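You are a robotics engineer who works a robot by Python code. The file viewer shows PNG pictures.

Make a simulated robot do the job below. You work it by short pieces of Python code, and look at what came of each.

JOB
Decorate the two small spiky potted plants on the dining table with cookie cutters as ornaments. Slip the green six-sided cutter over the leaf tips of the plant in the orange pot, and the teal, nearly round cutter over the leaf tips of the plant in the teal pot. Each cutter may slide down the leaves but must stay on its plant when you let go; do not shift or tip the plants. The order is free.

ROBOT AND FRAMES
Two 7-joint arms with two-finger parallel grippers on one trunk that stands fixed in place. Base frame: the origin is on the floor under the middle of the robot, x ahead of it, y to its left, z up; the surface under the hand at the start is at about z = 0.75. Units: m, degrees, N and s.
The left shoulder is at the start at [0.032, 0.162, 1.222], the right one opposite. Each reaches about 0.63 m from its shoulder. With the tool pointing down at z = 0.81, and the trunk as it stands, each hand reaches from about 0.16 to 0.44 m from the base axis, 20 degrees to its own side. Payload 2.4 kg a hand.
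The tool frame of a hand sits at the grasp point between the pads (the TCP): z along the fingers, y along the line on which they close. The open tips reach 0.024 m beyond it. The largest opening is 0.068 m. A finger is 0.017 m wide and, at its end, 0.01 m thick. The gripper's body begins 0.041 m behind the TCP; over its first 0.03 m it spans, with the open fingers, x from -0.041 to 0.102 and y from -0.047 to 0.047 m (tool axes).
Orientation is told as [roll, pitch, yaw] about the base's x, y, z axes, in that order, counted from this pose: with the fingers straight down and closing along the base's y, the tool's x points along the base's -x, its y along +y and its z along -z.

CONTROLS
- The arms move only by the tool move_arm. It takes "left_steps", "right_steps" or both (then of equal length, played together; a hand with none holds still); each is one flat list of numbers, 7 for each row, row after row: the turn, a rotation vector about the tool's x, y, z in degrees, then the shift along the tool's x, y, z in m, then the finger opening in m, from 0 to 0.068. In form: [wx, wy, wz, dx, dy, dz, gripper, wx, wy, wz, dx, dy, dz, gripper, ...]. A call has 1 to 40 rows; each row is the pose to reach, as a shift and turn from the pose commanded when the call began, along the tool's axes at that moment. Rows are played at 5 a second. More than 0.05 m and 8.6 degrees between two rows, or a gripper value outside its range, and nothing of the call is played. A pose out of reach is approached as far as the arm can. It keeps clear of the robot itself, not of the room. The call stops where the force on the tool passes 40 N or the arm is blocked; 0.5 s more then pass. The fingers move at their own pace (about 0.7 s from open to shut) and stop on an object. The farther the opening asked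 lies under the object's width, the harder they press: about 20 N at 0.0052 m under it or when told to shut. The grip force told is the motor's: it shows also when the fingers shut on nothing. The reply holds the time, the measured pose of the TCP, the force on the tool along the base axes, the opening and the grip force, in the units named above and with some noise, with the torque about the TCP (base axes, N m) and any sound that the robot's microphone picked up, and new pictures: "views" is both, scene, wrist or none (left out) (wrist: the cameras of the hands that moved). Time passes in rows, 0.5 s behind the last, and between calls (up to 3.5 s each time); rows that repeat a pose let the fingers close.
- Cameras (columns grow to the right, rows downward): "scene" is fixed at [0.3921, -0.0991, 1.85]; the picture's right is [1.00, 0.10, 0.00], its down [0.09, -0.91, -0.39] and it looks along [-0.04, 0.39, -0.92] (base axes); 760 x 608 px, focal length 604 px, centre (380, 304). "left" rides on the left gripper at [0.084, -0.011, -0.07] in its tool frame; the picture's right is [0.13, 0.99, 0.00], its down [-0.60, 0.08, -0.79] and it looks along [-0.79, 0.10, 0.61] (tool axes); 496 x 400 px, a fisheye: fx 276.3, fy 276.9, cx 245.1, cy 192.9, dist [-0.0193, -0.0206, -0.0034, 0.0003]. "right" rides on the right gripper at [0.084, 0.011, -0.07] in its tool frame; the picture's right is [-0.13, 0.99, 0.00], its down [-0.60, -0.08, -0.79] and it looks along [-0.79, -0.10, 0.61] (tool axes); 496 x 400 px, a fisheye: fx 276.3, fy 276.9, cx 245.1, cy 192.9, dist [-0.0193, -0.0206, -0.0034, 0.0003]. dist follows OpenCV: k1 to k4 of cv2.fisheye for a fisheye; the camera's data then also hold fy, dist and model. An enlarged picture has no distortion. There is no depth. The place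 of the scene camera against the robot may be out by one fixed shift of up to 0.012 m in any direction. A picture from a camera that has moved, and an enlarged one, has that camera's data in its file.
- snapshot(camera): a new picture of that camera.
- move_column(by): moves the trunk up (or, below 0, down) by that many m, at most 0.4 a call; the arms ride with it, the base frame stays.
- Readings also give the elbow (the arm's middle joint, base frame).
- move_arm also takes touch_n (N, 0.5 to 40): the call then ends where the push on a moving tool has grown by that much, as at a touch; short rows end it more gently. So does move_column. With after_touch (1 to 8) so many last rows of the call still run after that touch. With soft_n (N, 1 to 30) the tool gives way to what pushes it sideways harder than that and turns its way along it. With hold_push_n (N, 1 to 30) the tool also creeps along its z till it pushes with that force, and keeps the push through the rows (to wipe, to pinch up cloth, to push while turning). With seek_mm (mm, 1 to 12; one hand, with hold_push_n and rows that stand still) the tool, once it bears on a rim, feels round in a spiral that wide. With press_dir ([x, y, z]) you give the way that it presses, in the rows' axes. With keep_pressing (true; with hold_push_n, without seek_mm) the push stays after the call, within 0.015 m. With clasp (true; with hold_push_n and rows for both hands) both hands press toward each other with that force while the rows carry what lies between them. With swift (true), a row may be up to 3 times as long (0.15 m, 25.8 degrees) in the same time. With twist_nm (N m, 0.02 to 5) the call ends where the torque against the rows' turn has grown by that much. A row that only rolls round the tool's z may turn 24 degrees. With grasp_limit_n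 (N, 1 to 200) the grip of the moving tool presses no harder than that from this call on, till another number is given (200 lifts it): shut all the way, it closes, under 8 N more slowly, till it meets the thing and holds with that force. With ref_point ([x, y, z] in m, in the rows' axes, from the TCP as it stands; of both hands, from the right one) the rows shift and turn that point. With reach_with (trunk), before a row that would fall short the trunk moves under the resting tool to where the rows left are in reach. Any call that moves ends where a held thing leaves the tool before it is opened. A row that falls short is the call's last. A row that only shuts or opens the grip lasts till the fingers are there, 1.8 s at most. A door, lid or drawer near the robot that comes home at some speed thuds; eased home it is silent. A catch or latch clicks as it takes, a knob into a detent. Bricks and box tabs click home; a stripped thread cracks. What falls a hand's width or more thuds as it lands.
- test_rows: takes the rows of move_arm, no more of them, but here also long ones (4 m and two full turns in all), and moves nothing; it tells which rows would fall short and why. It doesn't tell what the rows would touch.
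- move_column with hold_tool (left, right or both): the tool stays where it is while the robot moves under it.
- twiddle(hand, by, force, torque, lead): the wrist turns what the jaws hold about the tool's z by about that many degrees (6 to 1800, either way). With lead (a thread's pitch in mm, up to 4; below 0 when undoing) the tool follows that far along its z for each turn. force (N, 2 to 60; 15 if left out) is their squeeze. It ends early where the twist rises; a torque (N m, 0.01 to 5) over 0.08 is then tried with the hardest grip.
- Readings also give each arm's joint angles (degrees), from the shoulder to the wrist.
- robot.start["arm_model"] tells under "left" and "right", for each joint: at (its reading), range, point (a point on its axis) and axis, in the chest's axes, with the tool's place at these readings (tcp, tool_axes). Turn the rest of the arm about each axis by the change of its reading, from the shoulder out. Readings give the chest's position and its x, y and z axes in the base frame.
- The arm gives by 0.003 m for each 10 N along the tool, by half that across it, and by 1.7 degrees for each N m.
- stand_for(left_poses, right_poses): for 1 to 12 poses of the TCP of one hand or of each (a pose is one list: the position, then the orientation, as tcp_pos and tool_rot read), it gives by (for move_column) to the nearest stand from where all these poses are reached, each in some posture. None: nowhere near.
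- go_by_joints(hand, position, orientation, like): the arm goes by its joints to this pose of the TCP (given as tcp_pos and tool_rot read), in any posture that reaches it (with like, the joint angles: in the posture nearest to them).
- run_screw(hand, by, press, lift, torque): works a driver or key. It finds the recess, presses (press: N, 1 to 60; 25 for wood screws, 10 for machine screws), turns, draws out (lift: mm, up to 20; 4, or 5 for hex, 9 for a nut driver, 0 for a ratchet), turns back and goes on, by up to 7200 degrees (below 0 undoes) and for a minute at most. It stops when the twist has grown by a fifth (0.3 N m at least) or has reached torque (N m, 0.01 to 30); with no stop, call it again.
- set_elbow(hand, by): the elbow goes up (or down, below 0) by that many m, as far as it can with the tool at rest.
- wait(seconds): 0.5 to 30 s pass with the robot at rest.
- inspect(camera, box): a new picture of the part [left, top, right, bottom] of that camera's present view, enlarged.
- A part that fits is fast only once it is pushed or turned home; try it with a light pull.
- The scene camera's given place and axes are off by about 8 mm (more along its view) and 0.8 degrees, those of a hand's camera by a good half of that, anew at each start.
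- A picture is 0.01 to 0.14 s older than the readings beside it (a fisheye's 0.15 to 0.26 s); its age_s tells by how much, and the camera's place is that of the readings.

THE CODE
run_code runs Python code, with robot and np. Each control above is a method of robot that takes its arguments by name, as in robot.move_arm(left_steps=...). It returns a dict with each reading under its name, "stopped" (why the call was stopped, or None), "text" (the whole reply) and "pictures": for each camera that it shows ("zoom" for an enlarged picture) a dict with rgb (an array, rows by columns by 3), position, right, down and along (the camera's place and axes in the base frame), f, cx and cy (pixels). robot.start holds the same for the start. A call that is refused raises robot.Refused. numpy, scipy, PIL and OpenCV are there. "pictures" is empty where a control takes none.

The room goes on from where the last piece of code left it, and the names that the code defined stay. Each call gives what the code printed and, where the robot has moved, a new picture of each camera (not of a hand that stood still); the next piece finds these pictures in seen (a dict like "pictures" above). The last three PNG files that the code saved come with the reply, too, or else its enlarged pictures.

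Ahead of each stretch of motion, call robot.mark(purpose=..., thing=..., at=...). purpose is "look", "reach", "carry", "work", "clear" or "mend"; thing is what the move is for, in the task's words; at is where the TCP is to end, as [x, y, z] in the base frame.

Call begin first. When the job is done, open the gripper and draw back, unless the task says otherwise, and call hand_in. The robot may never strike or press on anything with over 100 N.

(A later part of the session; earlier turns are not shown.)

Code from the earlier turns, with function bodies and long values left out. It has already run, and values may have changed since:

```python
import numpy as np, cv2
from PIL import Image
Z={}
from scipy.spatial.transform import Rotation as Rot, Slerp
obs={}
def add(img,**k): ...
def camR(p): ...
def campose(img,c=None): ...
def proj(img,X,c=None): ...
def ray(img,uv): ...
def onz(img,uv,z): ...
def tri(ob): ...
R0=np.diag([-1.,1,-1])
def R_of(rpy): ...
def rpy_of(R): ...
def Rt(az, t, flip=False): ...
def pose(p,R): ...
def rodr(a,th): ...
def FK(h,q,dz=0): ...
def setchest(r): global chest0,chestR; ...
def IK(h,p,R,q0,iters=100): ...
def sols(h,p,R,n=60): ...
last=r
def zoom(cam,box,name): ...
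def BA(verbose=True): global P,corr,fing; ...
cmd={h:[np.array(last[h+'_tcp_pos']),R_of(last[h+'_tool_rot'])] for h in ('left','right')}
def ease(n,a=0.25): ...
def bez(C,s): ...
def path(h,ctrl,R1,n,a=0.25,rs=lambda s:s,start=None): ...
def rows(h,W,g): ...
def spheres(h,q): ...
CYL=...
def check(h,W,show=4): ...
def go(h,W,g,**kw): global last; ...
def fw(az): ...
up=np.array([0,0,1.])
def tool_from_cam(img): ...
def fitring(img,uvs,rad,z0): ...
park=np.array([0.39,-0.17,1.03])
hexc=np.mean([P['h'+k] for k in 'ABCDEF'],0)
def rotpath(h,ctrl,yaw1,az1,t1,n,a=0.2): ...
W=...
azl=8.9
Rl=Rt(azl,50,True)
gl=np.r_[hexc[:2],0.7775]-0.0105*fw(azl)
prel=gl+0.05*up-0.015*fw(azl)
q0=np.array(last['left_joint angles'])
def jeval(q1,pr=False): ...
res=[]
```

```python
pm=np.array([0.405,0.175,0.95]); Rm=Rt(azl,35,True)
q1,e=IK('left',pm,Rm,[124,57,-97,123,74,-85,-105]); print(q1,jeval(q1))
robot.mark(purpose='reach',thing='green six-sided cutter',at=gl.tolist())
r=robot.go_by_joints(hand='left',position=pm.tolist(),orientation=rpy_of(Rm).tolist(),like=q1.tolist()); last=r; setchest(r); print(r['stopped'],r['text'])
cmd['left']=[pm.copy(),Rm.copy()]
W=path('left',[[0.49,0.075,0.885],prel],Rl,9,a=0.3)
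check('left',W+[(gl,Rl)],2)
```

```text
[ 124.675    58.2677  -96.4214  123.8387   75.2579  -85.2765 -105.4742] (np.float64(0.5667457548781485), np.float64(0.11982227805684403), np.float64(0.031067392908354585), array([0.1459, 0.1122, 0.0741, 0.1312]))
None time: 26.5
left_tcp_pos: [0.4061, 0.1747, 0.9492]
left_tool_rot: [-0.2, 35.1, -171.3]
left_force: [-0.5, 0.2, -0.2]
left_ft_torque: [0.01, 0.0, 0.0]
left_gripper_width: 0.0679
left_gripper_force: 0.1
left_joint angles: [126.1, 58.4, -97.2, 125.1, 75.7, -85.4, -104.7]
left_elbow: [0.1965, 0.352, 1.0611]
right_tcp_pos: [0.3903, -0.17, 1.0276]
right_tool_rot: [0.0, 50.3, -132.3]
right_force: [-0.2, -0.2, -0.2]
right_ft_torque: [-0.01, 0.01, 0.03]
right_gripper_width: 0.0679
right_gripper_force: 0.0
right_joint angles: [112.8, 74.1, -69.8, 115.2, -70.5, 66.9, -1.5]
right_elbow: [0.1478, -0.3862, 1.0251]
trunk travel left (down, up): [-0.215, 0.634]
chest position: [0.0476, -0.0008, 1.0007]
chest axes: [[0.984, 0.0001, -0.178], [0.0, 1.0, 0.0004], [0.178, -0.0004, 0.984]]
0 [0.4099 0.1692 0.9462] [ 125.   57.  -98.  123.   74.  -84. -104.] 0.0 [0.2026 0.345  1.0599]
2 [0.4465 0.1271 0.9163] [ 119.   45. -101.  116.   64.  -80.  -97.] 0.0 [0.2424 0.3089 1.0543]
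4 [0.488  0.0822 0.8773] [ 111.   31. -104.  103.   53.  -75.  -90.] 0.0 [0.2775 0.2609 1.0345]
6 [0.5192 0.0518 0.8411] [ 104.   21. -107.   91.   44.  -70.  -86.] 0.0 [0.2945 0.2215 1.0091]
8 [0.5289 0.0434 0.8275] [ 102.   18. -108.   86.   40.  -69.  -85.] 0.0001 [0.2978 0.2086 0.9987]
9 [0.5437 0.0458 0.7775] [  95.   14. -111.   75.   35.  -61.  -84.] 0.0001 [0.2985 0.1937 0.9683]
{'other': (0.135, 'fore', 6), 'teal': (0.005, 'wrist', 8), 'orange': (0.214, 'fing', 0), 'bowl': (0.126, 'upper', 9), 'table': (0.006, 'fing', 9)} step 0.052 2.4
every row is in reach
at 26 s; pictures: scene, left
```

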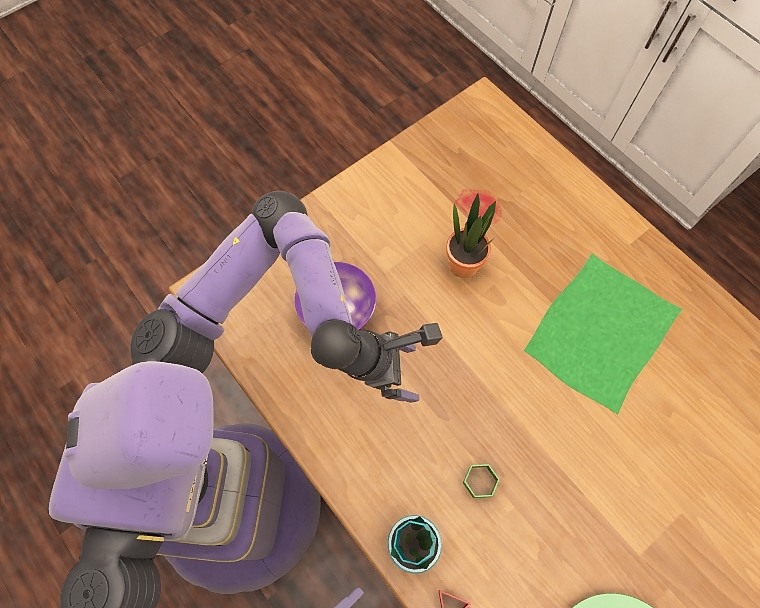

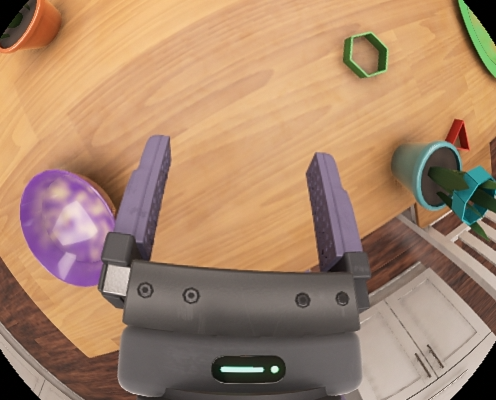

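```python
prel=gl+0.045*up-0.012*fw(azl)+[0,0.01,0]
W=path('left',[[0.495,0.085,0.885],prel],Rl,10,a=0.3)
r=go('left',W,0.068)
zoom('left',[180,75,340,225],'l_hex3')
zoom('scene',[360,440,530,590],'s_hex3')
zoom('right',[170,0,290,130],'r_hex3')
```

```text
stopped: None
time: 29.1
left_tcp_pos: [0.5311, 0.0539, 0.8224]
left_tool_rot: [-0.3, 49.6, -171.4]
left_force: [0.2, -0.5, -0.4]
left_ft_torque: [-0.02, 0.01, -0.04]
left_gripper_width: 0.0679
left_gripper_force: 0.1
left_joint angles: [100.7, 20.1, -106.7, 87.9, 38.5, -69.2, -85.7]
left_elbow: [0.2993, 0.222, 0.9921]
left joints allow a turn about the tool's z of: [110.0, -330.0]
trunk travel left (down, up): [-0.215, 0.634]
chest position: [0.0487, -0.0007, 1.0011]
chest axes: [[0.9839, 0.0002, -0.1787], [0.0, 1.0, 0.0013], [0.1787, -0.0013, 0.9839]]
err [-0.0007 -0.     -0.0001] [ 0.1305  0.4248 -0.0709]
l_hex3 770.4 {'hA': [102, 339], 'hB': [116, 204], 'hC': [238, 150], 'hD': [344, 229], 'hE': [331, 362], 'hF': [212, 418], 'hFb': [202, 412], 'hAb': [103, 342]}
s_hex3 2446.5 {'hA': [488, 104], 'hB': [556, 101], 'hC': [598, 161], 'hD': [572, 225], 'hE': [502, 230], 'hF': [459, 168], 'hFb': [453, 173], 'hAb': [480, 109], 'L1': [280, 310], 'L5': [161, 466], 'L7': [304, 522], 'L6': [263, 473], 'L2': [322, 370], 'L3': [333, 417], 'L4': [220, 387]}
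r_hex3 753.8 {'hA': [202, 81], 'hB': [236, 27], 'hC': [297, 26], 'hD': [324, 80], 'hE': [289, 135], 'hF': [228, 135], 'hFb': [236, 161], 'hAb': [210, 109], 'L1': [140, 203], 'L5': [171, 395], 'L7': [325, 303], 'L6': [228, 261], 'L2': [190, 146], 'L3': [242, 168], 'L4': [147, 288]}
at 29 s; pictures: scene, left, l_hex3.png, s_hex3.png, r_hex3.png
```

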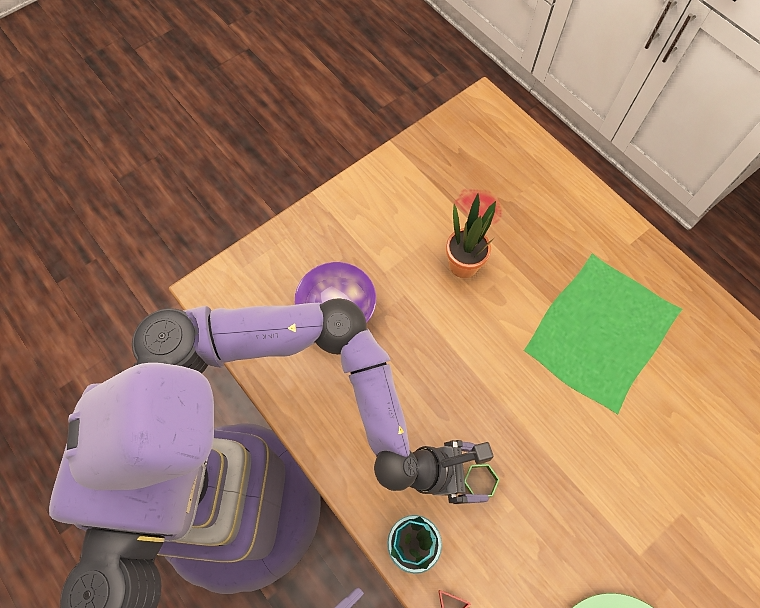

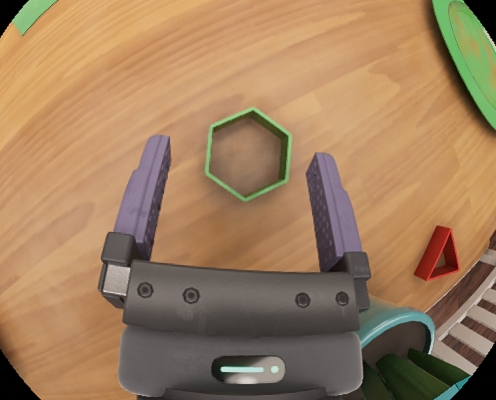

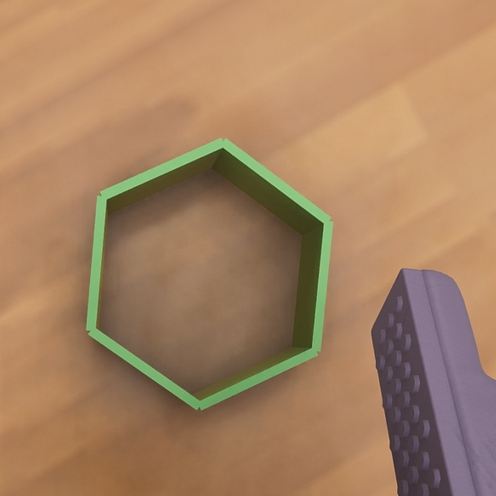

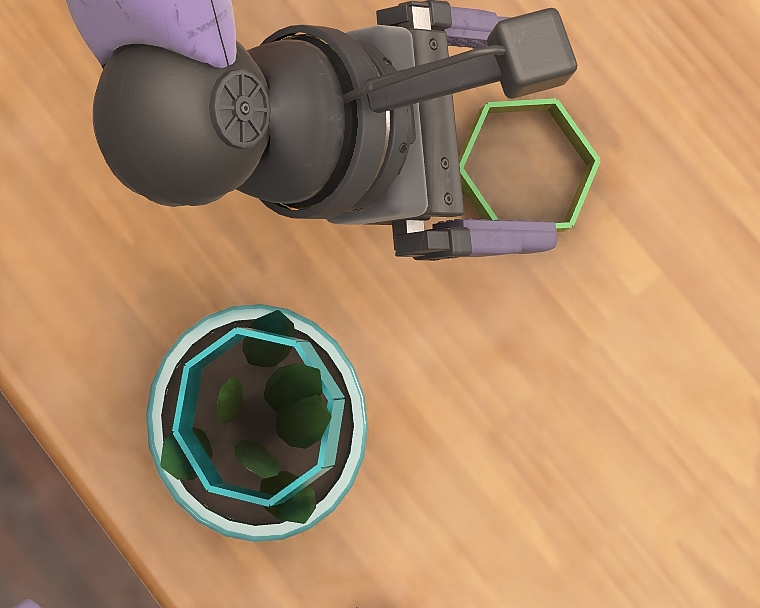

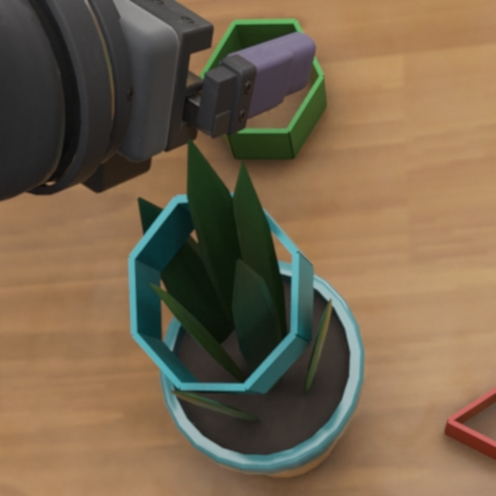

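```python
h3=dict(hA=(91,331),hB=(102,197),hC=(223,143),hD=(328,222),hE=(316,351),hF=(200,405))
c,V=fitring('l_hex3',list(h3.values()),0.0292,0.771)
tp,_=tool_from_cam('l_hex3'); print(tp,c-tp,cmd['left'][0])
add('l_hex3',**h3); BA()
c,V=fitring('l_hex3',list(h3.values()),0.0292,0.771)
print(c-tp)
```

```text
ring [0.5556 0.0504 0.7672] [ 0.1757  0.2101 -0.0322] 129.65575103367823 0.9735088306672992
[0.5326 0.0541 0.8223] [ 0.0229 -0.0037 -0.0551] [0.5318 0.0539 0.8225]
{'s': (array([ 0.0055, -0.0041,  0.0279]), array([-0.76  , -0.2104, -0.8885])), 'l': (array([-0.0002, -0.0062, -0.0043]), array([ 0.1001,  0.7904, -1.3769])), 'r': (array([ 0.0006, -0.0054,  0.0063]), array([-0.1527, -0.0786, -0.6243]))} [0.0079 0.0341 0.0254] [-0.5 -2.8 -2.  -1.8  2.7  2.9  0.4  0.2 -1.1 -4.1 -2.8 -0.2 -9.   3.4 -6.8  2.8]
hA [0.5387 0.0725 0.7668] 1.8
hB [0.5672 0.0773 0.7668] 2.2
hC [0.5859 0.055  0.7665] 2.4
hD [0.5759 0.0279 0.7667] 2.2
hE [0.5474 0.0227 0.7664] 3.0
hF [0.5289 0.0451 0.7662] 3.8
hFb [0.528  0.045  0.7481] 2.9
hAb [0.5381 0.0726 0.7479] 1.1
oa [0.372  0.2552 0.7664] 3.1
ob [0.3944 0.2568 0.7655] 2.2
oc [0.4111 0.2417 0.7658] 2.6
od [0.4123 0.2195 0.7657] 2.4
oe [0.3972 0.2027 0.7663] 1.3
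of [0.3749 0.2015 0.766 ] 1.1
og [0.3582 0.2164 0.7662] 2.2
oh [0.3571 0.2389 0.766 ] 3.3
ogb [0.3577 0.2162 0.748 ] 1.9
T1 [0.4616 0.4844 0.9331] 2.0
T2 [0.4969 0.4825 0.9754] 3.3
T3 [0.532  0.4936 0.9388] 2.5
T4 [0.5246 0.4605 0.958 ] 1.2
T5 [0.502  0.4354 0.9831] 1.3
T6 [0.4861 0.4568 0.9234] 1.3
T7 [0.5354 0.4318 0.9228] 1.0
L1 [ 0.4511 -0.0273  0.8968] 1.8
L5 [ 0.4139 -0.0834  0.9145] 2.2
L7 [ 0.465  -0.0955  0.905 ] 2.1
L6 [ 0.4474 -0.0815  0.9389] 1.9
L2 [ 0.4657 -0.0471  0.9264] 2.1
L3 [ 0.4709 -0.0616  0.9255] 2.4
L4 [ 0.432  -0.0561  0.912 ] 1.3
ring [0.5576 0.0501 0.7645] [-0.2383  0.1113 -0.0274] 129.91483675231703 0.9735085488659365
[ 0.025  -0.004  -0.0577]
at 29 s; pictures: none, as the robot has not moved
```

```python
azl=9.4; Rl=Rt(azl,50.2,True)
gl=np.r_[cmd['left'][0][:2]+[0.0233,-0.0038],0.7752]-0.011*fw(azl)
W=path('left',[gl+0.028*up,gl+0.015*up,gl],Rl,7,a=0.35)
robot.mark(purpose='reach',thing='green six-sided cutter',at=gl.tolist())
r=go('left',W+[W[-1]],[0.068]*7+[0.04],grasp_limit_n=14)
zoom('left',[150,75,340,255],'l_hex4')
zoom('scene',[360,440,530,590],'s_hex4')
zoom('right',[190,0,280,80],'r_hex4')
```

```text
stopped: None
time: 32.2
left_tcp_pos: [0.5451, 0.0476, 0.7746]
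left_tool_rot: [0.0, 50.0, -170.6]
left_force: [0.8, 1.1, -0.1]
left_ft_torque: [-0.01, -0.04, 0.01]
left_gripper_width: 0.0517
left_gripper_force: 11.6
left_joint angles: [93.5, 15.0, -108.4, 76.5, 33.4, -63.2, -84.0]
left_elbow: [0.2982, 0.1992, 0.9616]
left joints allow a turn about the tool's z of: [110.0, -330.0]
trunk travel left (down, up): [-0.215, 0.634]
chest position: [0.0488, -0.0009, 1.001]
chest axes: [[0.9839, 0.0003, -0.1788], [0.0, 1.0, 0.0015], [0.1788, -0.0014, 0.9839]]
err [ 0.0008 -0.0007 -0.0006] [-0.0327  0.1973  0.    ]
l_hex4 641.6 {'hA': [99, 331], 'hB': [113, 175], 'hC': [256, 113], 'hD': [376, 205], 'hE': [361, 353], 'hF': [226, 416], 'hFb': [219, 405], 'hAb': [108, 328]}
s_hex4 2446.5 {'hA': [488, 104], 'hB': [556, 100], 'hC': [598, 160], 'hD': [571, 224], 'hE': [502, 229], 'hF': [460, 168], 'hFb': [453, 173], 'hAb': [480, 110], 'L1': [280, 310], 'L5': [161, 466], 'L7': [304, 522], 'L6': [262, 472], 'L2': [322, 371], 'L3': [334, 418], 'L4': [221, 388]}
r_hex4 1130.8 {'hA': [149, 92], 'hB': [199, 10], 'hC': [290, 9], 'hD': [331, 91], 'hE': [280, 174], 'hF': [191, 174], 'hFb': [199, 213], 'hAb': [161, 135], 'L1': [65, 277], 'L7': [345, 427], 'L6': [201, 362], 'L2': [147, 191], 'L3': [224, 225], 'L4': [81, 406]}
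at 32 s; pictures: scene, left, l_hex4.png, s_hex4.png, r_hex4.png
```

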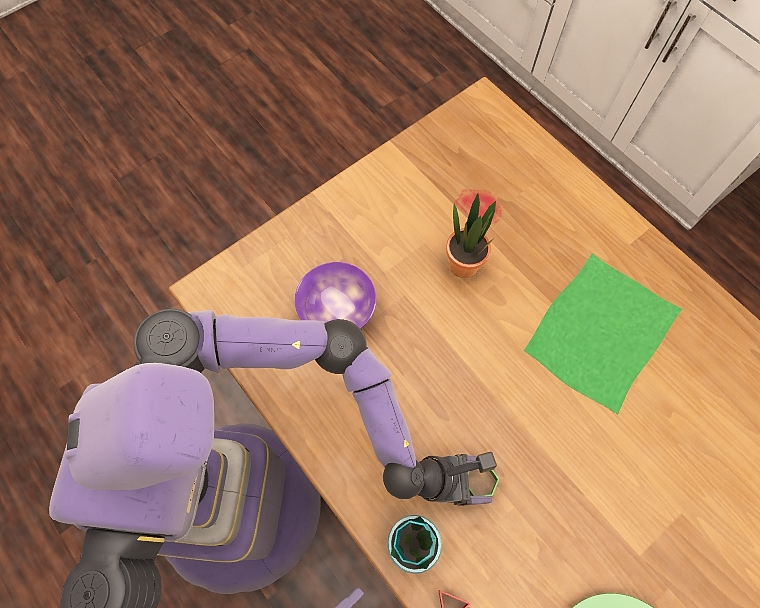

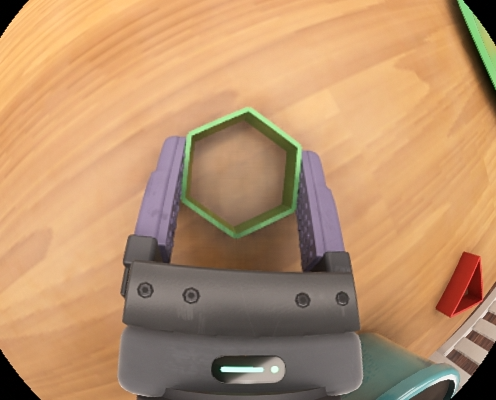

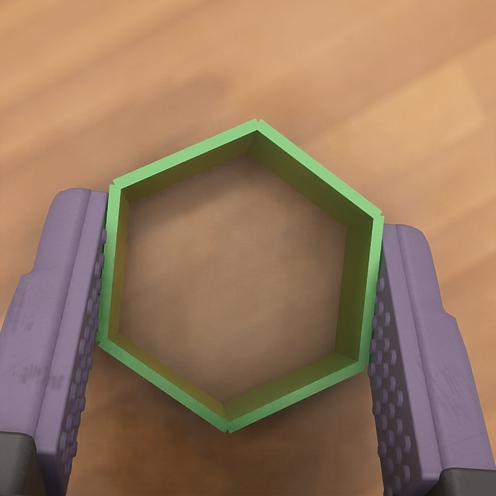

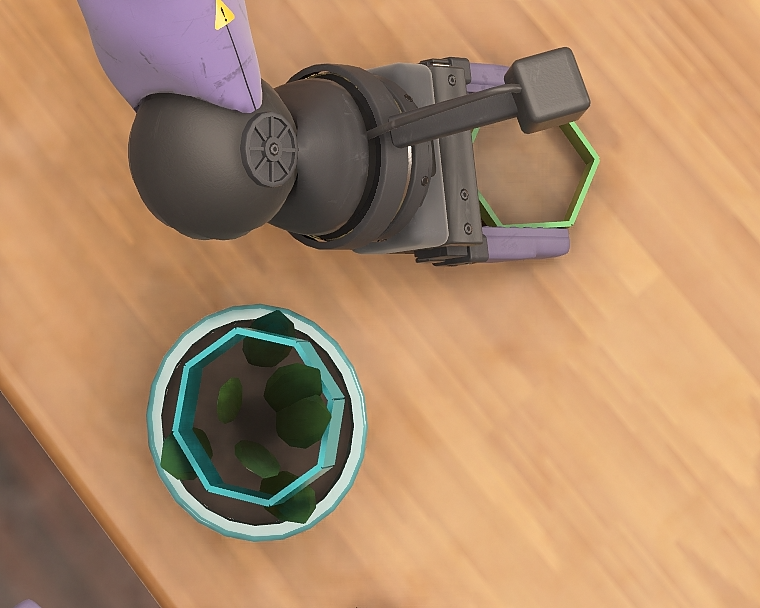

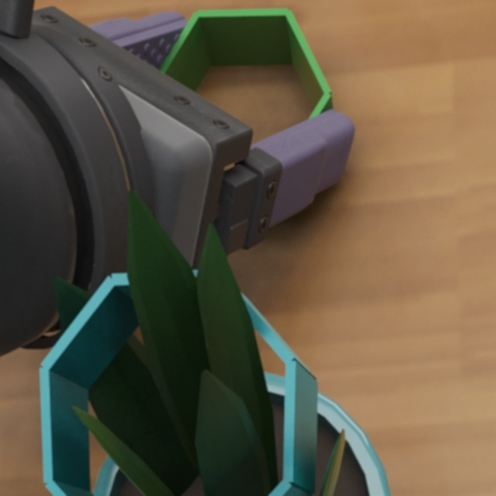

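```python
h4=[(103,341),(115,184),(258,123),(378,215),(363,366),(229,428)]
c,V=fitring('l_hex4',h4,0.029,0.768); tp,tR=tool_from_cam('l_hex4'); ringT=tR.T@(c-tp); print(tp,ringT,c-tp)
azo=36; Ro=Rt(azo,50.2,True); orc=(P['T2']+P['T5'])[:2]/2
above=np.r_[orc-(Ro@ringT)[:2],1.03]; print(orc,above)
W=path('left',[gl+[-0.01,0.02,0.11],[0.51,0.22,1.05],above+[0,-0.07,0.02],above],Ro,21,a=0.3,rs=lambda s:(s-0.25)/0.75)
check('left',W,2)
```

```text
ring [0.5555 0.0491 0.7669] [ 0.4569  0.1031 -0.0911] 129.77991689907 1.893104135889132
[0.5451 0.0478 0.7749] [0.0006 0.0004 0.0131] [ 0.0104  0.0013 -0.0079]
[0.4995 0.4589] [0.4907 0.4531 1.03  ]
0 [0.5441 0.0488 0.7776] [  94.   15. -108.   76.   34.  -63.  -84.] 0.0 [0.2985 0.1973 0.9639]
2 [0.5422 0.054  0.7972] [  96.   17. -108.   80.   36.  -65.  -86.] 0.0 [0.2982 0.2071 0.9759]
4 [0.5375 0.0723 0.8385] [ 102.   23. -106.   88.   40.  -67.  -89.] 0.0 [0.2931 0.2311 1.0007]
6 [0.5293 0.115  0.899 ] [ 111.   34. -103.   96.   48.  -70.  -96.] 0.0 [0.2736 0.2714 1.0332]
8 [0.5195 0.1754 0.9562] [ 119.   44. -101.   99.   56.  -74. -104.] 0.0 [0.2452 0.3063 1.0563]
10 [0.5098 0.2444 0.9998] [ 125.   53. -100.   96.   61.  -76. -114.] 0.0 [0.2152 0.3338 1.0657]
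12 [0.5012 0.315  1.0268] [ 129.   59.  -99.   90.   64.  -76. -125.] 0.0 [0.1924 0.3512 1.066 ]
14 [0.4947 0.3808 1.0373] [ 130.   63.  -99.   80.   65.  -75. -134.] 0.0 [0.1801 0.3599 1.063 ]
16 [0.4915 0.425  1.0357] [ 130.   64.  -99.   72.   65.  -72. -139.] 0.0 [0.1777 0.362  1.0603]
18 [0.4908 0.4468 1.0317] [ 129.   64.  -99.   68.   65.  -70. -141.] 0.0 [0.179  0.3617 1.0589]
20 [0.4907 0.4531 1.03  ] [ 129.   63. -100.   66.   65.  -70. -141.] 0.0 [0.1799 0.3614 1.0585]
{'other': (0.158, 'fore', 4), 'teal': (0.009, 'fore', 0), 'orange': (0.023, 'fing', 20), 'bowl': (0.12, 'upper', 0), 'table': (0.006, 'fing', 0)} step 0.042 2.4
every row is in reach
at 32 s; pictures: scene
```

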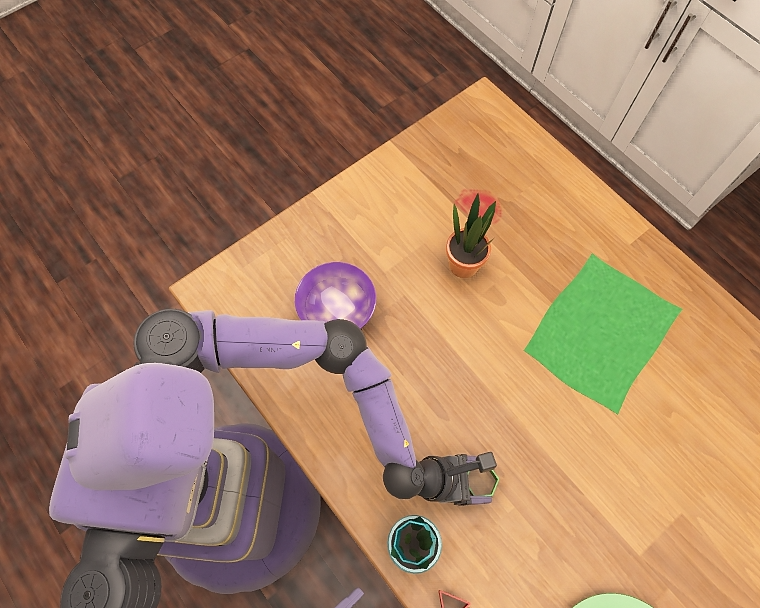

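```python
robot.mark(purpose='carry',thing='green cutter over the leaf tips of the plant in the orange pot',at=[float(above[0]),float(above[1]),0.95])
r=go('left',W,0.04)
zoom('left',[160,90,330,260],'l_or3')
zoom('scene',[410,150,540,285],'s_or3')
s=robot.snapshot(camera='right'); Z['r_full']=s['pictures']['right']; print(proj('r_full',P['T5']))
```

```text
stopped: None
time: 37.4
left_tcp_pos: [0.4904, 0.4533, 1.0301]
left_tool_rot: [0.0, 50.1, -144.0]
left_force: [0.5, 0.4, -0.1]
left_ft_torque: [0.0, 0.02, 0.02]
left_gripper_width: 0.0517
left_gripper_force: 11.7
left_joint angles: [128.0, 64.4, -97.1, 68.6, 63.1, -71.6, -140.7]
left_elbow: [0.1779, 0.3656, 1.0569]
left joints allow a turn about the tool's z of: [30.0, -320.0]
trunk travel left (down, up): [-0.215, 0.634]
chest position: [0.048, 0.0008, 1.0029]
chest axes: [[0.9841, -0.0001, -0.1774], [0.0, 1.0, -0.0006], [0.1774, 0.0006, 0.9841]]
err [-0.0003  0.0002  0.0001] [-0.0588  0.0809  0.    ]
l_or3 737.5 {'T1': [56, 299], 'T2': [141, 195], 'T3': [202, 86], 'T4': [283, 180], 'T5': [316, 320], 'T6': [188, 298], 'T7': [358, 233]}
s_or3 2718.3 {'T1': [285, 240], 'T2': [395, 192], 'T3': [474, 230], 'T4': [459, 276], 'T5': [405, 293], 'T6': [342, 322], 'T7': [468, 393]}
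[ 57.6483 -70.6948]
at 37 s; pictures: scene, left, l_or3.png, s_or3.png
```

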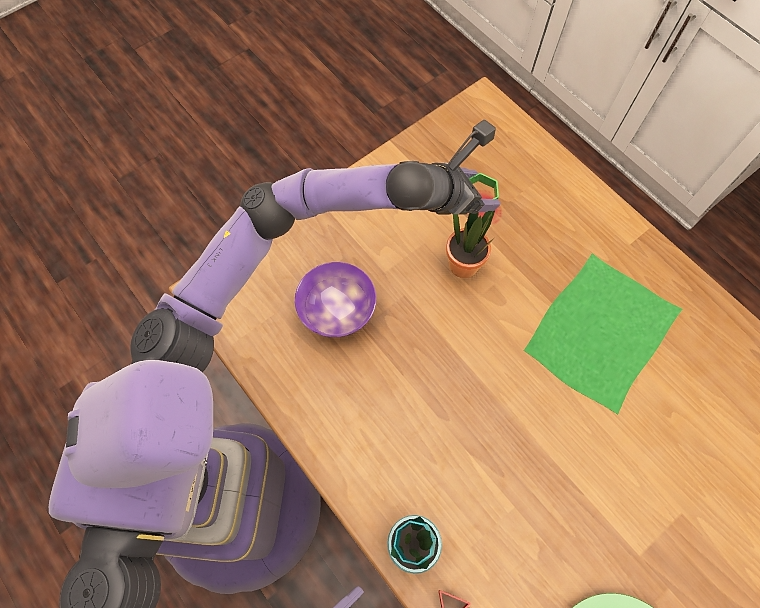

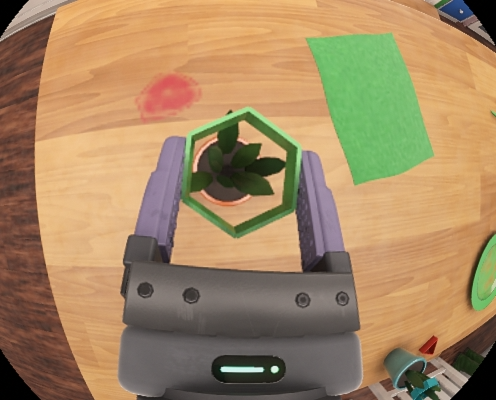

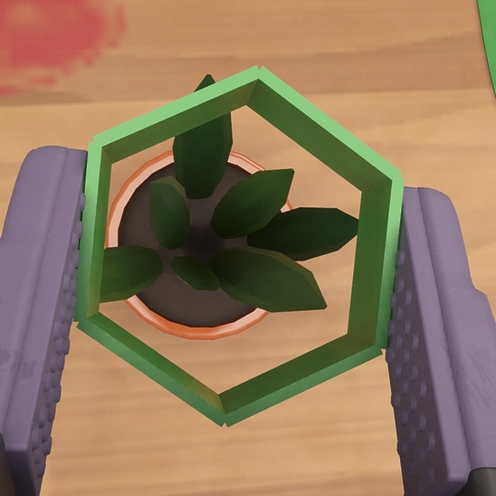

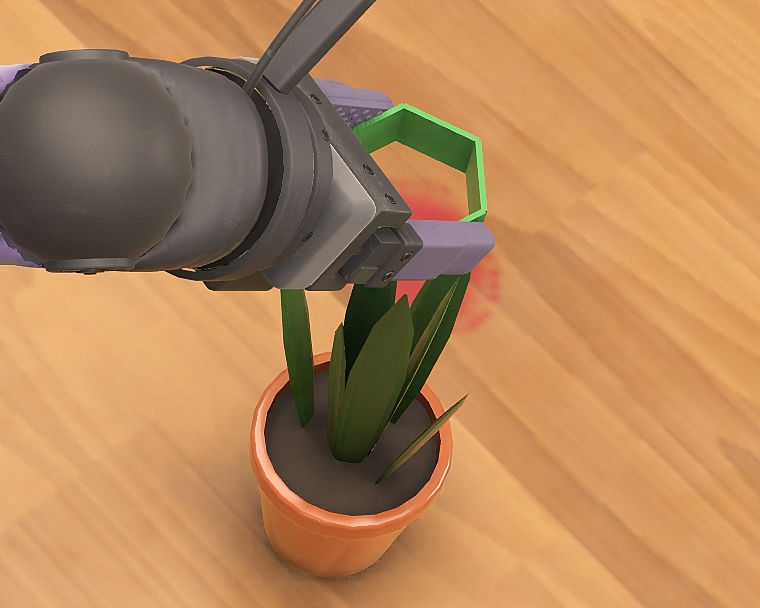

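```python
zoom('left',[200,128,285,210],'l_or3b')
Image.fromarray(Z['l_or3b']['rgb']).point(lambda v:255*(v/255)**.5).resize((992,992),Image.LANCZOS).save('l_or3b.png')
Image.fromarray(Z['s_or']['rgb'][60:480,240:540]).point(lambda v:255*(v/255)**.6).resize((600,840),Image.LANCZOS).save('s_orb.png')
```

```text
l_or3b 1565.7 {'T2': [36, 158], 'T4': [338, 127], 'T5': [408, 424], 'T6': [135, 378], 'T7': [496, 238]}
at 37 s; pictures: l_or3b.png, s_orb.png
```

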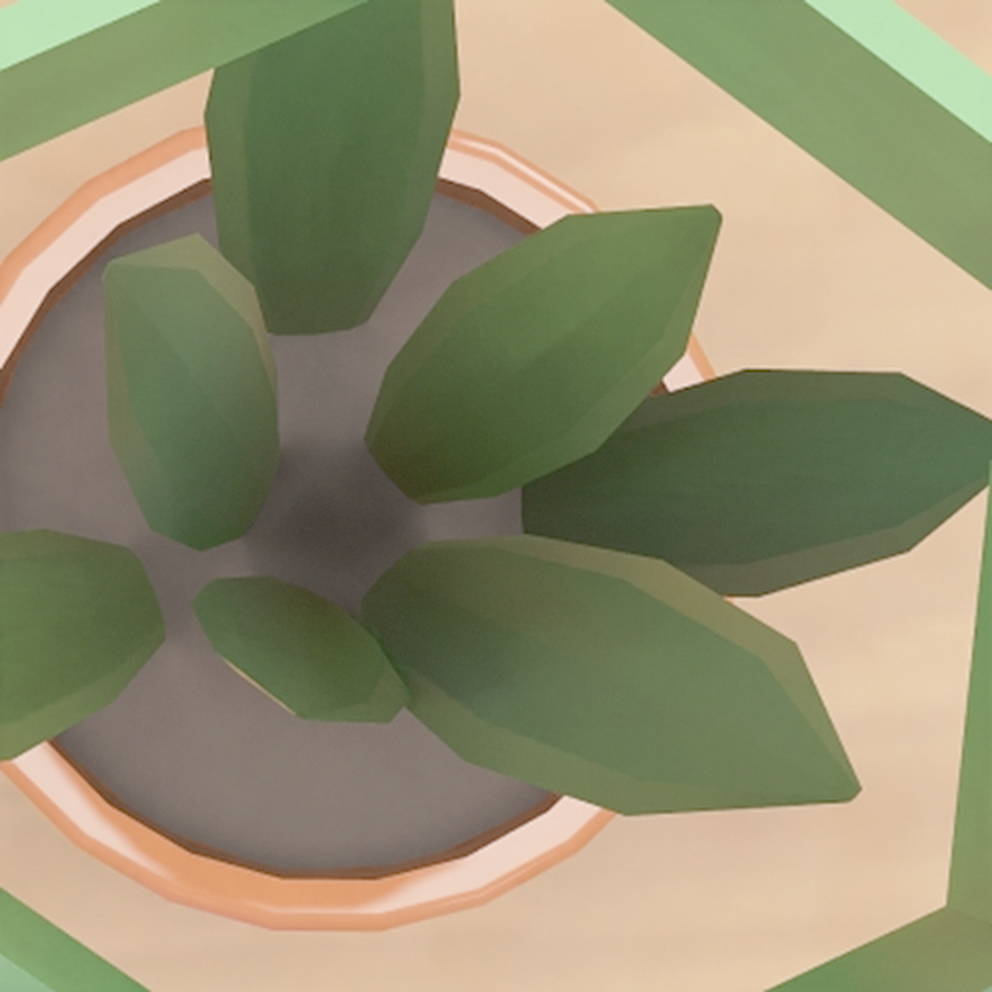

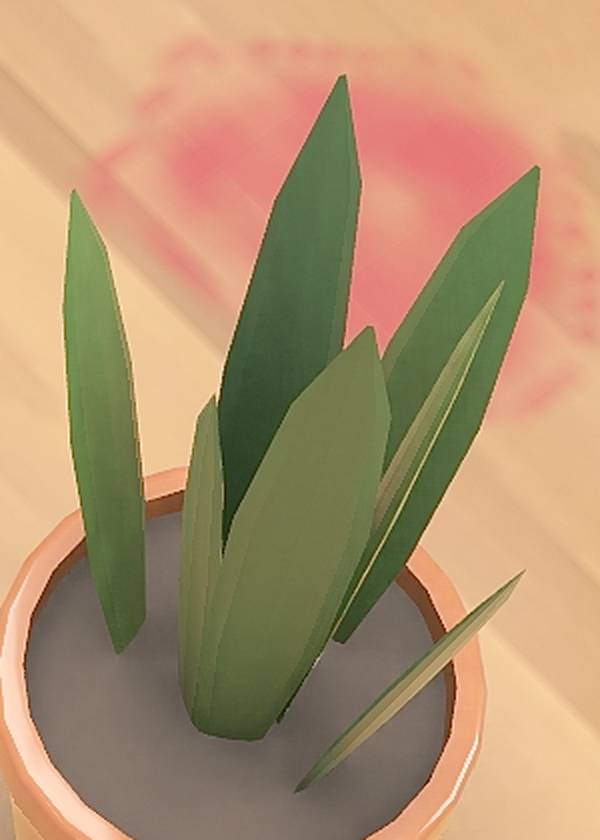

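```python
c,V=fitring('l_or3',[(82,320),(95,141),(260,71),(398,176),(381,348),(226,421)],0.029,1.022); rc=c.copy(); print(np.degrees(np.arctan2((V-c)[:,1],(V-c)[:,0])))
# cutter's corners in the scene camera, to tie the two views together
sv={2:(404,105),3:(479,140),4:(485,213)}
off=np.mean([np.array(uv)-proj('s_or3',V[i]) for i,uv in sv.items()],0); print([np.array(uv)-proj('s_or3',V[i]) for i,uv in sv.items()])
tv={'T2':('l_or3b',(55,135)),'T4':('l_or3b',(357,105)),'T5':('l_or3b',(426,396)),'T6':('l_or3b',(150,357)),'T3':('l_or3',(209,75))}
TT={}
for n,(im,uv) in tv.items():
    a=tri({im:uv,'s_or':np.array(obs[n]['s_or'])-off*3336/2718}); b=onz(im,uv,P[n][2]); print(n,a-c,b-c,P[n]-c); TT[n]=b
sh=np.mean([TT[n]-P[n] for n in TT],0); TT['T1']=P['T1']+sh; TT['T7']=P['T7']+sh
print('soil',tri({'l_or3b':(262,250),'s_or':(392,450)}),tri({'l_or3b':(78,297),'s_or':(304,380)}))
BB={n:onz('l_or3b',np.array(uv)/2,0.82) for n,uv in dict(T2=(238,495),T4=(395,470),T5=(380,590),T6=(240,595),T3=(315,328),T7=(525,500),T1=(155,595)).items()}
for n,(a,b) in dict(T5=((795,643),(628,814)),T4=((570,215),(685,355)),T2=((198,235),(108,440))).items():
    m=(np.array(a)+b)/4; ss=np.linspace(0,.5,101); s=ss[np.argmin([np.linalg.norm(proj('l_or3b',TT[n]+(BB[n]-TT[n])*s)-m) for s in ss])]
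    z=TT[n][2]+(BB[n]-TT[n])[2]*s; d=onz('l_or3b',np.array(a)/2,z)-onz('l_or3b',np.array(b)/2,z)
    print(n,s,z,np.linalg.norm(d),np.degrees(np.arctan2(d[1],d[0])),np.degrees(np.arctan2(*(TT[n]-BB[n])[[1,0]])),BB[n]-c)
```

```text
ring [0.4994 0.4604 1.0214] [-0.0509  0.088   0.0488] 156.53521291274532 1.5489830263707063
[ 156.5352   96.5352   36.5352  -23.4648  -83.4648 -143.4648]
[array([-83.6217, -33.4553]), array([-14.9542, -69.3116]), array([ 60.7774, -32.2113])]
T2 [ 0.0051  0.0251 -0.0792] [ 0.0007  0.0223 -0.0461] [-0.0025  0.0221 -0.0461]
T4 [ 0.035  -0.0009 -0.0927] [ 0.0287  0.0001 -0.0634] [ 0.0252  0.0001 -0.0634]
T5 [ 0.0099 -0.0292 -0.0621] [ 0.006  -0.0245 -0.0383] [ 0.0025 -0.025  -0.0383]
T6 [-0.0069 -0.005  -0.1284] [-0.0098 -0.0032 -0.098 ] [-0.0133 -0.0037 -0.098 ]
T3 [ 0.0447  0.0386 -0.1213] [ 0.0361  0.0336 -0.0826] [ 0.0326  0.0331 -0.0826]
soil [0.5199 0.4497 0.8125] [0.4874 0.472  0.8138]
T5 0.18 0.9537668235844698 0.014676042157264367 -2.5859713255236345 -89.55594297639354 [ 0.0059 -0.0055 -0.2014]
T4 0.18 0.933140247656807 0.012120601879999656 82.28576779902671 -6.52010385821426 [ 0.0161  0.0016 -0.2014]
T2 0.185 0.9466107506773958 0.013866589521556128 18.26979256518617 104.10594192195076 [ 0.0033  0.0117 -0.2014]
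at 37 s; pictures: none, as the robot has not moved
```

```python
sv={1:(404,105),2:(479,140),3:(485,213)}
D=[np.array(uv)-proj('s_or3',V[i]) for i,uv in sv.items()]; off=np.mean(D,0); print(D)
for n,(im,uv) in tv.items():
    a=tri({im:uv,'s_or':np.array(obs[n]['s_or'])-off*3336/2718}); print(n,a-rc,TT[n]-rc)
def leafpts(n):
    t,b=TT[n],BB[n]; u=(t-b)[:2]; u/=np.linalg.norm(u); w=np.array([-u[1],u[0],0]); u=np.r_[u,0]
    out=[]
    for s in np.linspace(0,1,120):
        k=np.sqrt(max(0,1-(1-s/0.53)**2))
        for a in np.linspace(0,2*np.pi,16,endpoint=False): out.append(t+(b-t)*s+k*(0.0105*np.cos(a)*w+0.0018*np.sin(a)*u))
    return np.array(out)
LPts={n:leafpts(n) for n in TT}
def clear(cxy,zb,azd,det=False):
    N=np.array([fw(azd+0.5+30+60*i)[:2] for i in range(6)]); out={}
    for n,X in LPts.items():
        d=((X[:,:2]-cxy)@N.T).max(1); dz=np.maximum(0,np.maximum(zb-X[:,2],X[:,2]-zb-0.0185))
        m=(0.024-d) if n in('T2','T4','T5','T6') else (d-0.0264)
        out[n]=np.where(dz>0,np.hypot(np.maximum(m,0),dz),m).min()
    return out if det else min(out.values())
from scipy.optimize import minimize
x=rc[:2]+[0.004,0]
for zb in np.arange(0.975,0.905,-0.005):
    G=[(clear(x+[i,j],zb,36),i,j) for i in np.arange(-.003,.0031,.0005) for j in np.arange(-.003,.0031,.0005)]
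    b=max(G); x=x+b[1:]
    print(round(zb,3),x-rc[:2],{k:round(float(v)*1000,1) for k,v in clear(x,zb,36,True).items()})
for n in ('T1','T7','T3'):
    d=TT[n]-np.r_[x,0]; print(n,d@fw(36),d@fw(126),d[2])
```

```text
[array([-9.2481,  1.5272]), array([-8.6217,  1.5447]), array([-8.9542,  3.6884])]
T2 [ 0.0005  0.022  -0.0436] [ 0.0007  0.0223 -0.0461]
T4 [ 0.0282  0.0002 -0.0617] [ 0.0287  0.0001 -0.0634]
T5 [ 0.0058 -0.0244 -0.0379] [ 0.006  -0.0245 -0.0383]
T6 [-0.0099 -0.0031 -0.0972] [-0.0098 -0.0032 -0.098 ]
T3 [ 0.0356  0.0333 -0.0803] [ 0.0361  0.0336 -0.0826]
0.975 [ 0.004  -0.0015] {'T2': 2.4, 'T4': 17.0, 'T5': 2.4, 'T6': 52.6, 'T3': 40.7, 'T1': 45.3, 'T7': 54.7}
0.97 [ 0.004 -0.001] {'T2': 2.0, 'T4': 12.0, 'T5': 1.9, 'T6': 47.6, 'T3': 36.1, 'T1': 40.6, 'T7': 50.0}
0.965 [ 0.0045 -0.001 ] {'T2': 1.6, 'T4': 7.0, 'T5': 2.0, 'T6': 42.7, 'T3': 31.8, 'T1': 36.2, 'T7': 45.2}
0.96 [ 0.0045 -0.0005] {'T2': 1.8, 'T4': 2.0, 'T5': 1.5, 'T6': 37.8, 'T3': 27.5, 'T1': 31.7, 'T7': 40.8}
0.955 [ 0.006  -0.0005] {'T2': 1.0, 'T4': 0.9, 'T5': 0.9, 'T6': 32.6, 'T3': 23.4, 'T1': 28.1, 'T7': 35.9}
0.95 [ 0.006  -0.0005] {'T2': 1.0, 'T4': 0.8, 'T5': 1.0, 'T6': 27.8, 'T3': 20.2, 'T1': 24.4, 'T7': 31.5}
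0.945 [0.006 0.   ] {'T2': 1.4, 'T4': 0.8, 'T5': 0.8, 'T6': 23.0, 'T3': 17.2, 'T1': 20.6, 'T7': 27.5}
0.94 [0.006 0.   ] {'T2': 1.4, 'T4': 0.8, 'T5': 1.0, 'T6': 18.4, 'T3': 15.3, 'T1': 17.9, 'T7': 23.6}
0.935 [0.0065 0.    ] {'T2': 1.1, 'T4': 1.3, 'T5': 1.1, 'T6': 13.8, 'T3': 13.6, 'T1': 16.0, 'T7': 20.1}
0.93 [0.0065 0.    ] {'T2': 1.2, 'T4': 1.4, 'T5': 1.4, 'T6': 9.6, 'T3': 12.3, 'T1': 14.2, 'T7': 17.3}
0.925 [0.0065 0.    ] {'T2': 1.3, 'T4': 1.5, 'T5': 1.7, 'T6': 6.5, 'T3': 11.1, 'T1': 12.6, 'T7': 15.4}
0.92 [0.0065 0.0005] {'T2': 1.8, 'T4': 1.8, 'T5': 1.7, 'T6': 4.7, 'T3': 9.5, 'T1': 11.0, 'T7': 14.3}
0.915 [0.0065 0.0005] {'T2': 2.0, 'T4': 2.0, 'T5': 2.0, 'T6': 3.7, 'T3': 8.4, 'T1': 10.1, 'T7': 12.9}
0.91 [0.0065 0.0005] {'T2': 2.2, 'T4': 2.3, 'T5': 2.5, 'T6': 3.1, 'T3': 7.5, 'T1': 9.1, 'T7': 11.5}
T1 -0.01912084052861124 0.04334053421291989 0.9330935885357351
T7 0.00968714370176526 -0.042648506684875104 0.9228010959633358
T3 0.04343790665296855 0.009361249800037967 0.9387931545558684
at 37 s; pictures: none, as the robot has not moved
```

```python
for azd in (20,26,31,36,41,46,52):
    o=[]
    for zb in (0.97,0.96,0.95,0.94,0.93,0.92):
        s=minimize(lambda v:-clear(rc[:2]+v/1000,zb,azd)*1000,[5,-.5],method='Nelder-Mead',options=dict(initial_simplex=[[5,-.5],[6.5,-.5],[5,1]],xatol=.05,fatol=.02))
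        o.append((round(-s.fun,1),*np.round(s.x,1)))
    print(azd,np.array(o).tolist())
```

```text
20 [[0.6, 6.0, -0.3], [0.6, 6.0, -0.3], [0.7, 5.5, -0.5], [1.1, 6.5, 0.1], [1.6, 6.6, 0.3], [2.3, 6.7, 0.5]]
26 [[1.0, 5.5, -0.4], [0.9, 5.6, -0.3], [1.0, 6.6, 0.2], [1.2, 6.3, 0.2], [1.6, 6.4, 0.4], [2.1, 6.3, 0.5]]
31 [[1.4, 5.3, -0.4], [1.3, 5.1, -0.4], [1.0, 6.1, -0.1], [1.1, 6.2, 0.1], [1.4, 6.3, 0.2], [1.9, 6.3, 0.4]]
36 [[2.0, 4.2, -1.0], [1.6, 4.4, -0.6], [0.9, 6.1, -0.5], [1.0, 6.2, -0.2], [1.3, 6.5, 0.1], [1.7, 6.5, 0.4]]
41 [[1.5, 4.2, -0.9], [1.1, 4.7, -0.7], [0.9, 6.3, -0.8], [1.1, 6.4, -0.4], [1.3, 6.6, 0.0], [1.7, 6.7, 0.5]]
46 [[0.9, 6.2, -1.3], [0.7, 6.0, -1.0], [0.8, 6.6, -0.8], [1.2, 6.7, -0.5], [1.5, 6.8, -0.0], [1.9, 6.9, 0.5]]
52 [[0.5, 5.4, -0.9], [0.4, 5.8, -0.8], [0.7, 6.2, -0.5], [1.1, 6.3, -0.1], [1.6, 6.9, 0.2], [2.2, 7.1, 0.6]]
at 37 s; pictures: none, as the robot has not moved
```

```python
base=cmd['left'][0].copy(); zb0=rc[2]-0.0185
def at(dx,dy,zb): return base+[dx/1000,dy/1000,zb-zb0]
W=path('left',[at(4.3,-1.2,0.995),at(4.3,-1.2,0.98),at(4.4,-0.8,0.967)],Ro,8,a=0.25)
r=go('left',W,0.04,touch_n=3)
zoom('left',[170,95,315,245],'l_or4')
zoom('scene',[410,150,540,285],'s_or4')
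Image.fromarray(Z['l_or4']['rgb']).point(lambda v:255*(v/255)**.6).resize((992,992),Image.LANCZOS).save('l_or4.png')
```

```text
stopped: None
time: 39.5
left_tcp_pos: [0.495, 0.4519, 0.9943]
left_tool_rot: [0.0, 50.2, -144.1]
left_force: [-0.4, 0.0, 0.2]
left_ft_torque: [0.01, -0.01, 0.01]
left_gripper_width: 0.0517
left_gripper_force: 11.7
left_joint angles: [126.9, 66.5, -103.3, 72.3, 62.8, -66.0, -135.4]
left_elbow: [0.171, 0.3719, 1.0474]
left joints allow a turn about the tool's z of: [40.0, -310.0]
trunk travel left (down, up): [-0.215, 0.634]
chest position: [0.048, 0.0004, 1.0017]
chest axes: [[0.984, -0.0001, -0.1782], [0.0, 1.0, -0.0006], [0.1782, 0.0006, 0.984]]
err [-0.0001 -0.0004  0.0002] [-0.  -0.  -0.1]
l_or4 859.5 {'T2': [101, 195], 'T3': [193, 42], 'T4': [309, 175], 'T5': [360, 381], 'T6': [175, 340], 'T7': [410, 249]}
s_or4 2718.3 {'T1': [285, 240], 'T2': [395, 192], 'T3': [474, 230], 'T4': [459, 276], 'T5': [405, 293], 'T6': [342, 322], 'T7': [468, 393]}
at 40 s; pictures: scene, left, s_or4.png, l_or4.png
```

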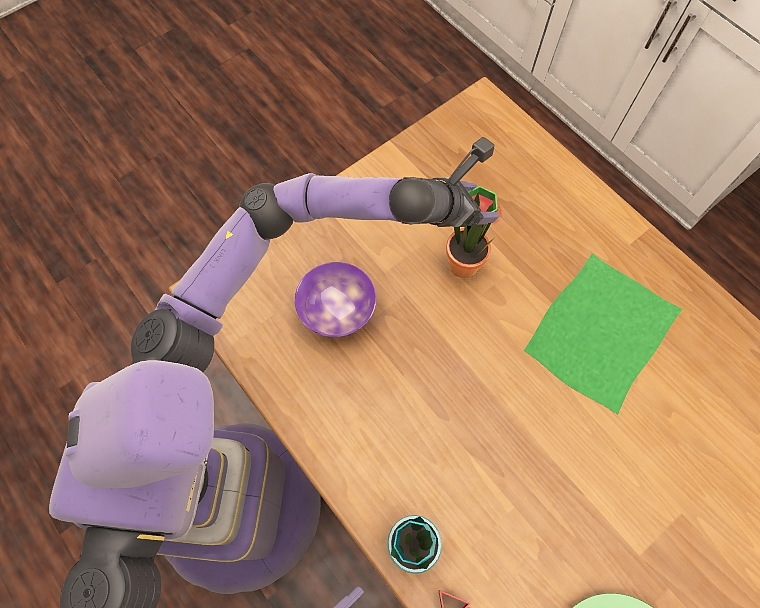

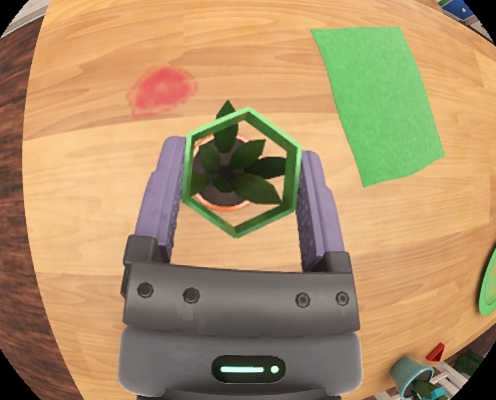

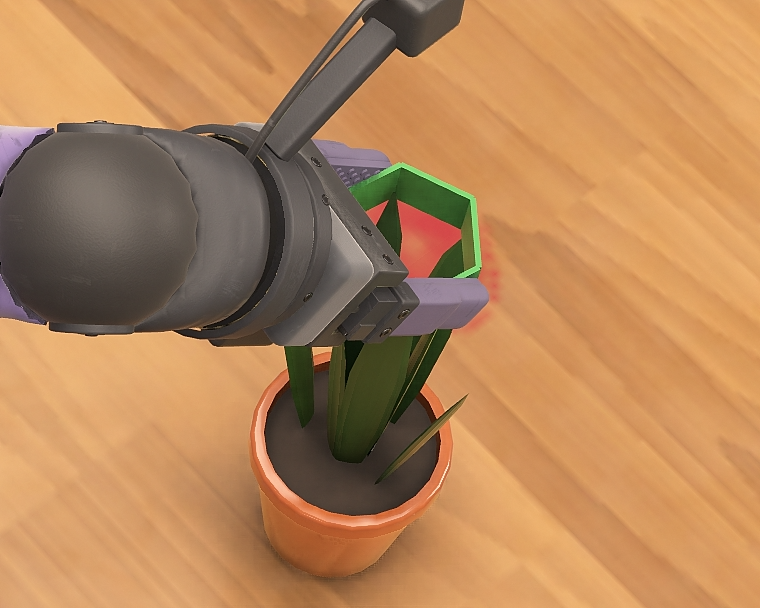

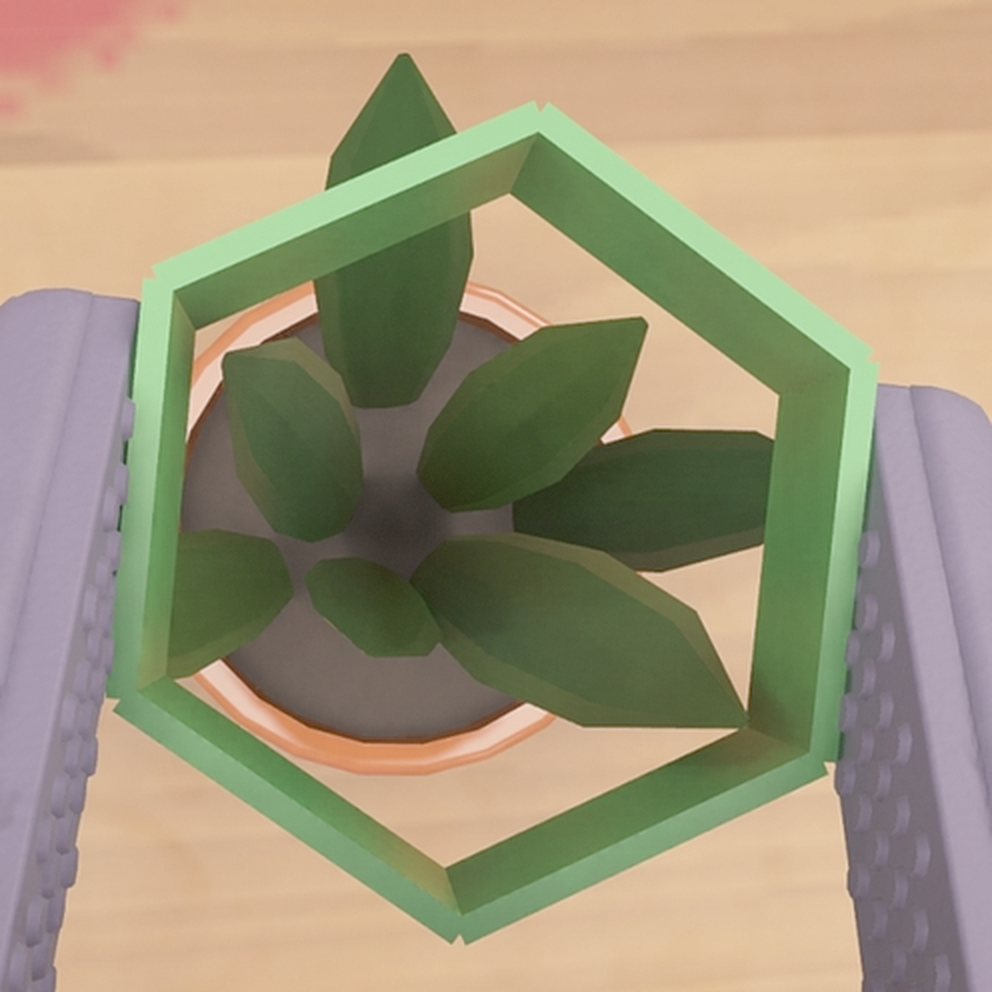

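```python
c,V=fitring('l_or4',np.array([(123,698),(160,279),(541,115),(865,361),(822,761),(459,931)])/2,0.029,0.985)
for n,uv in dict(T2=(230,356),T4=(642,320),T5=(742,720),T3=(404,55)).items():
    print(n,(onz('l_or4',np.array(uv)/2,TT[n][2]+c[2]-0.9855)-c)[:2],(TT[n]-rc)[:2]-[0.0044,-0.0008])
```

```text
ring [0.5036 0.4594 0.9862] [-0.1225 -0.5938 -0.1289] 156.43101383903448 0.4087978003599062
T2 [-0.0033  0.0231] [-0.0037  0.0231]
T4 [0.0242 0.0013] [0.0243 0.0009]
T5 [ 0.0017 -0.023 ] [ 0.0016 -0.0237]
T3 [0.0316 0.0346] [0.0317 0.0344]
at 40 s; pictures: none, as the robot has not moved
```

```python
W=[(at(dx,dy+0.3,zb),Ro) for dx,dy,zb in [(5.3,-.6,.965),(6.0,-.5,.962),(6.1,-.5,.958),(6.1,-.5,.954),(6.1,-.5,.95),(6.15,-.35,.945),(6.2,-.2,.94),(6.35,0,.935),(6.5,.1,.93),(6.5,.25,.925),(6.5,.4,.921),(6.5,.4,.919)]]
r=go('left',W,0.04,touch_n=2.5)
zoom('left',[160,85,325,255],'l_or5')
zoom('scene',[410,150,540,285],'s_or5')
Image.fromarray(Z['l_or5']['rgb']).point(lambda v:255*(v/255)**.6).resize((992,992),Image.LANCZOS).save('l_or5.png')
```

```text
stopped: None
time: 42.4
left_tcp_pos: [0.4972, 0.4544, 0.9458]
left_tool_rot: [0.0, 50.1, -144.1]
left_force: [-0.6, 0.2, -0.3]
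left_ft_torque: [0.0, 0.03, -0.02]
left_gripper_width: 0.0517
left_gripper_force: 11.3
left_joint angles: [120.1, 69.0, -104.5, 75.8, 59.2, -59.7, -129.4]
left_elbow: [0.1668, 0.3747, 1.0289]
left joints allow a turn about the tool's z of: [40.0, -310.0]
trunk travel left (down, up): [-0.215, 0.634]
chest position: [0.0481, 0.0004, 1.0017]
chest axes: [[0.984, -0.0001, -0.1783], [0.0, 1.0, -0.0006], [0.1783, 0.0006, 0.984]]
err [-0.      0.0006 -0.0003] [-0.0587  0.081  -0.1   ]
l_or5 745.5 {'T2': [82, 181], 'T3': [206, 2], 'T4': [356, 160], 'T5': [444, 440], 'T6': [185, 362], 'T7': [458, 254]}
s_or5 2718.3 {'T1': [285, 240], 'T2': [395, 192], 'T3': [474, 230], 'T4': [459, 276], 'T5': [405, 293], 'T6': [342, 322], 'T7': [468, 393]}
at 42 s; pictures: scene, left, s_or5.png, l_or5.png
```

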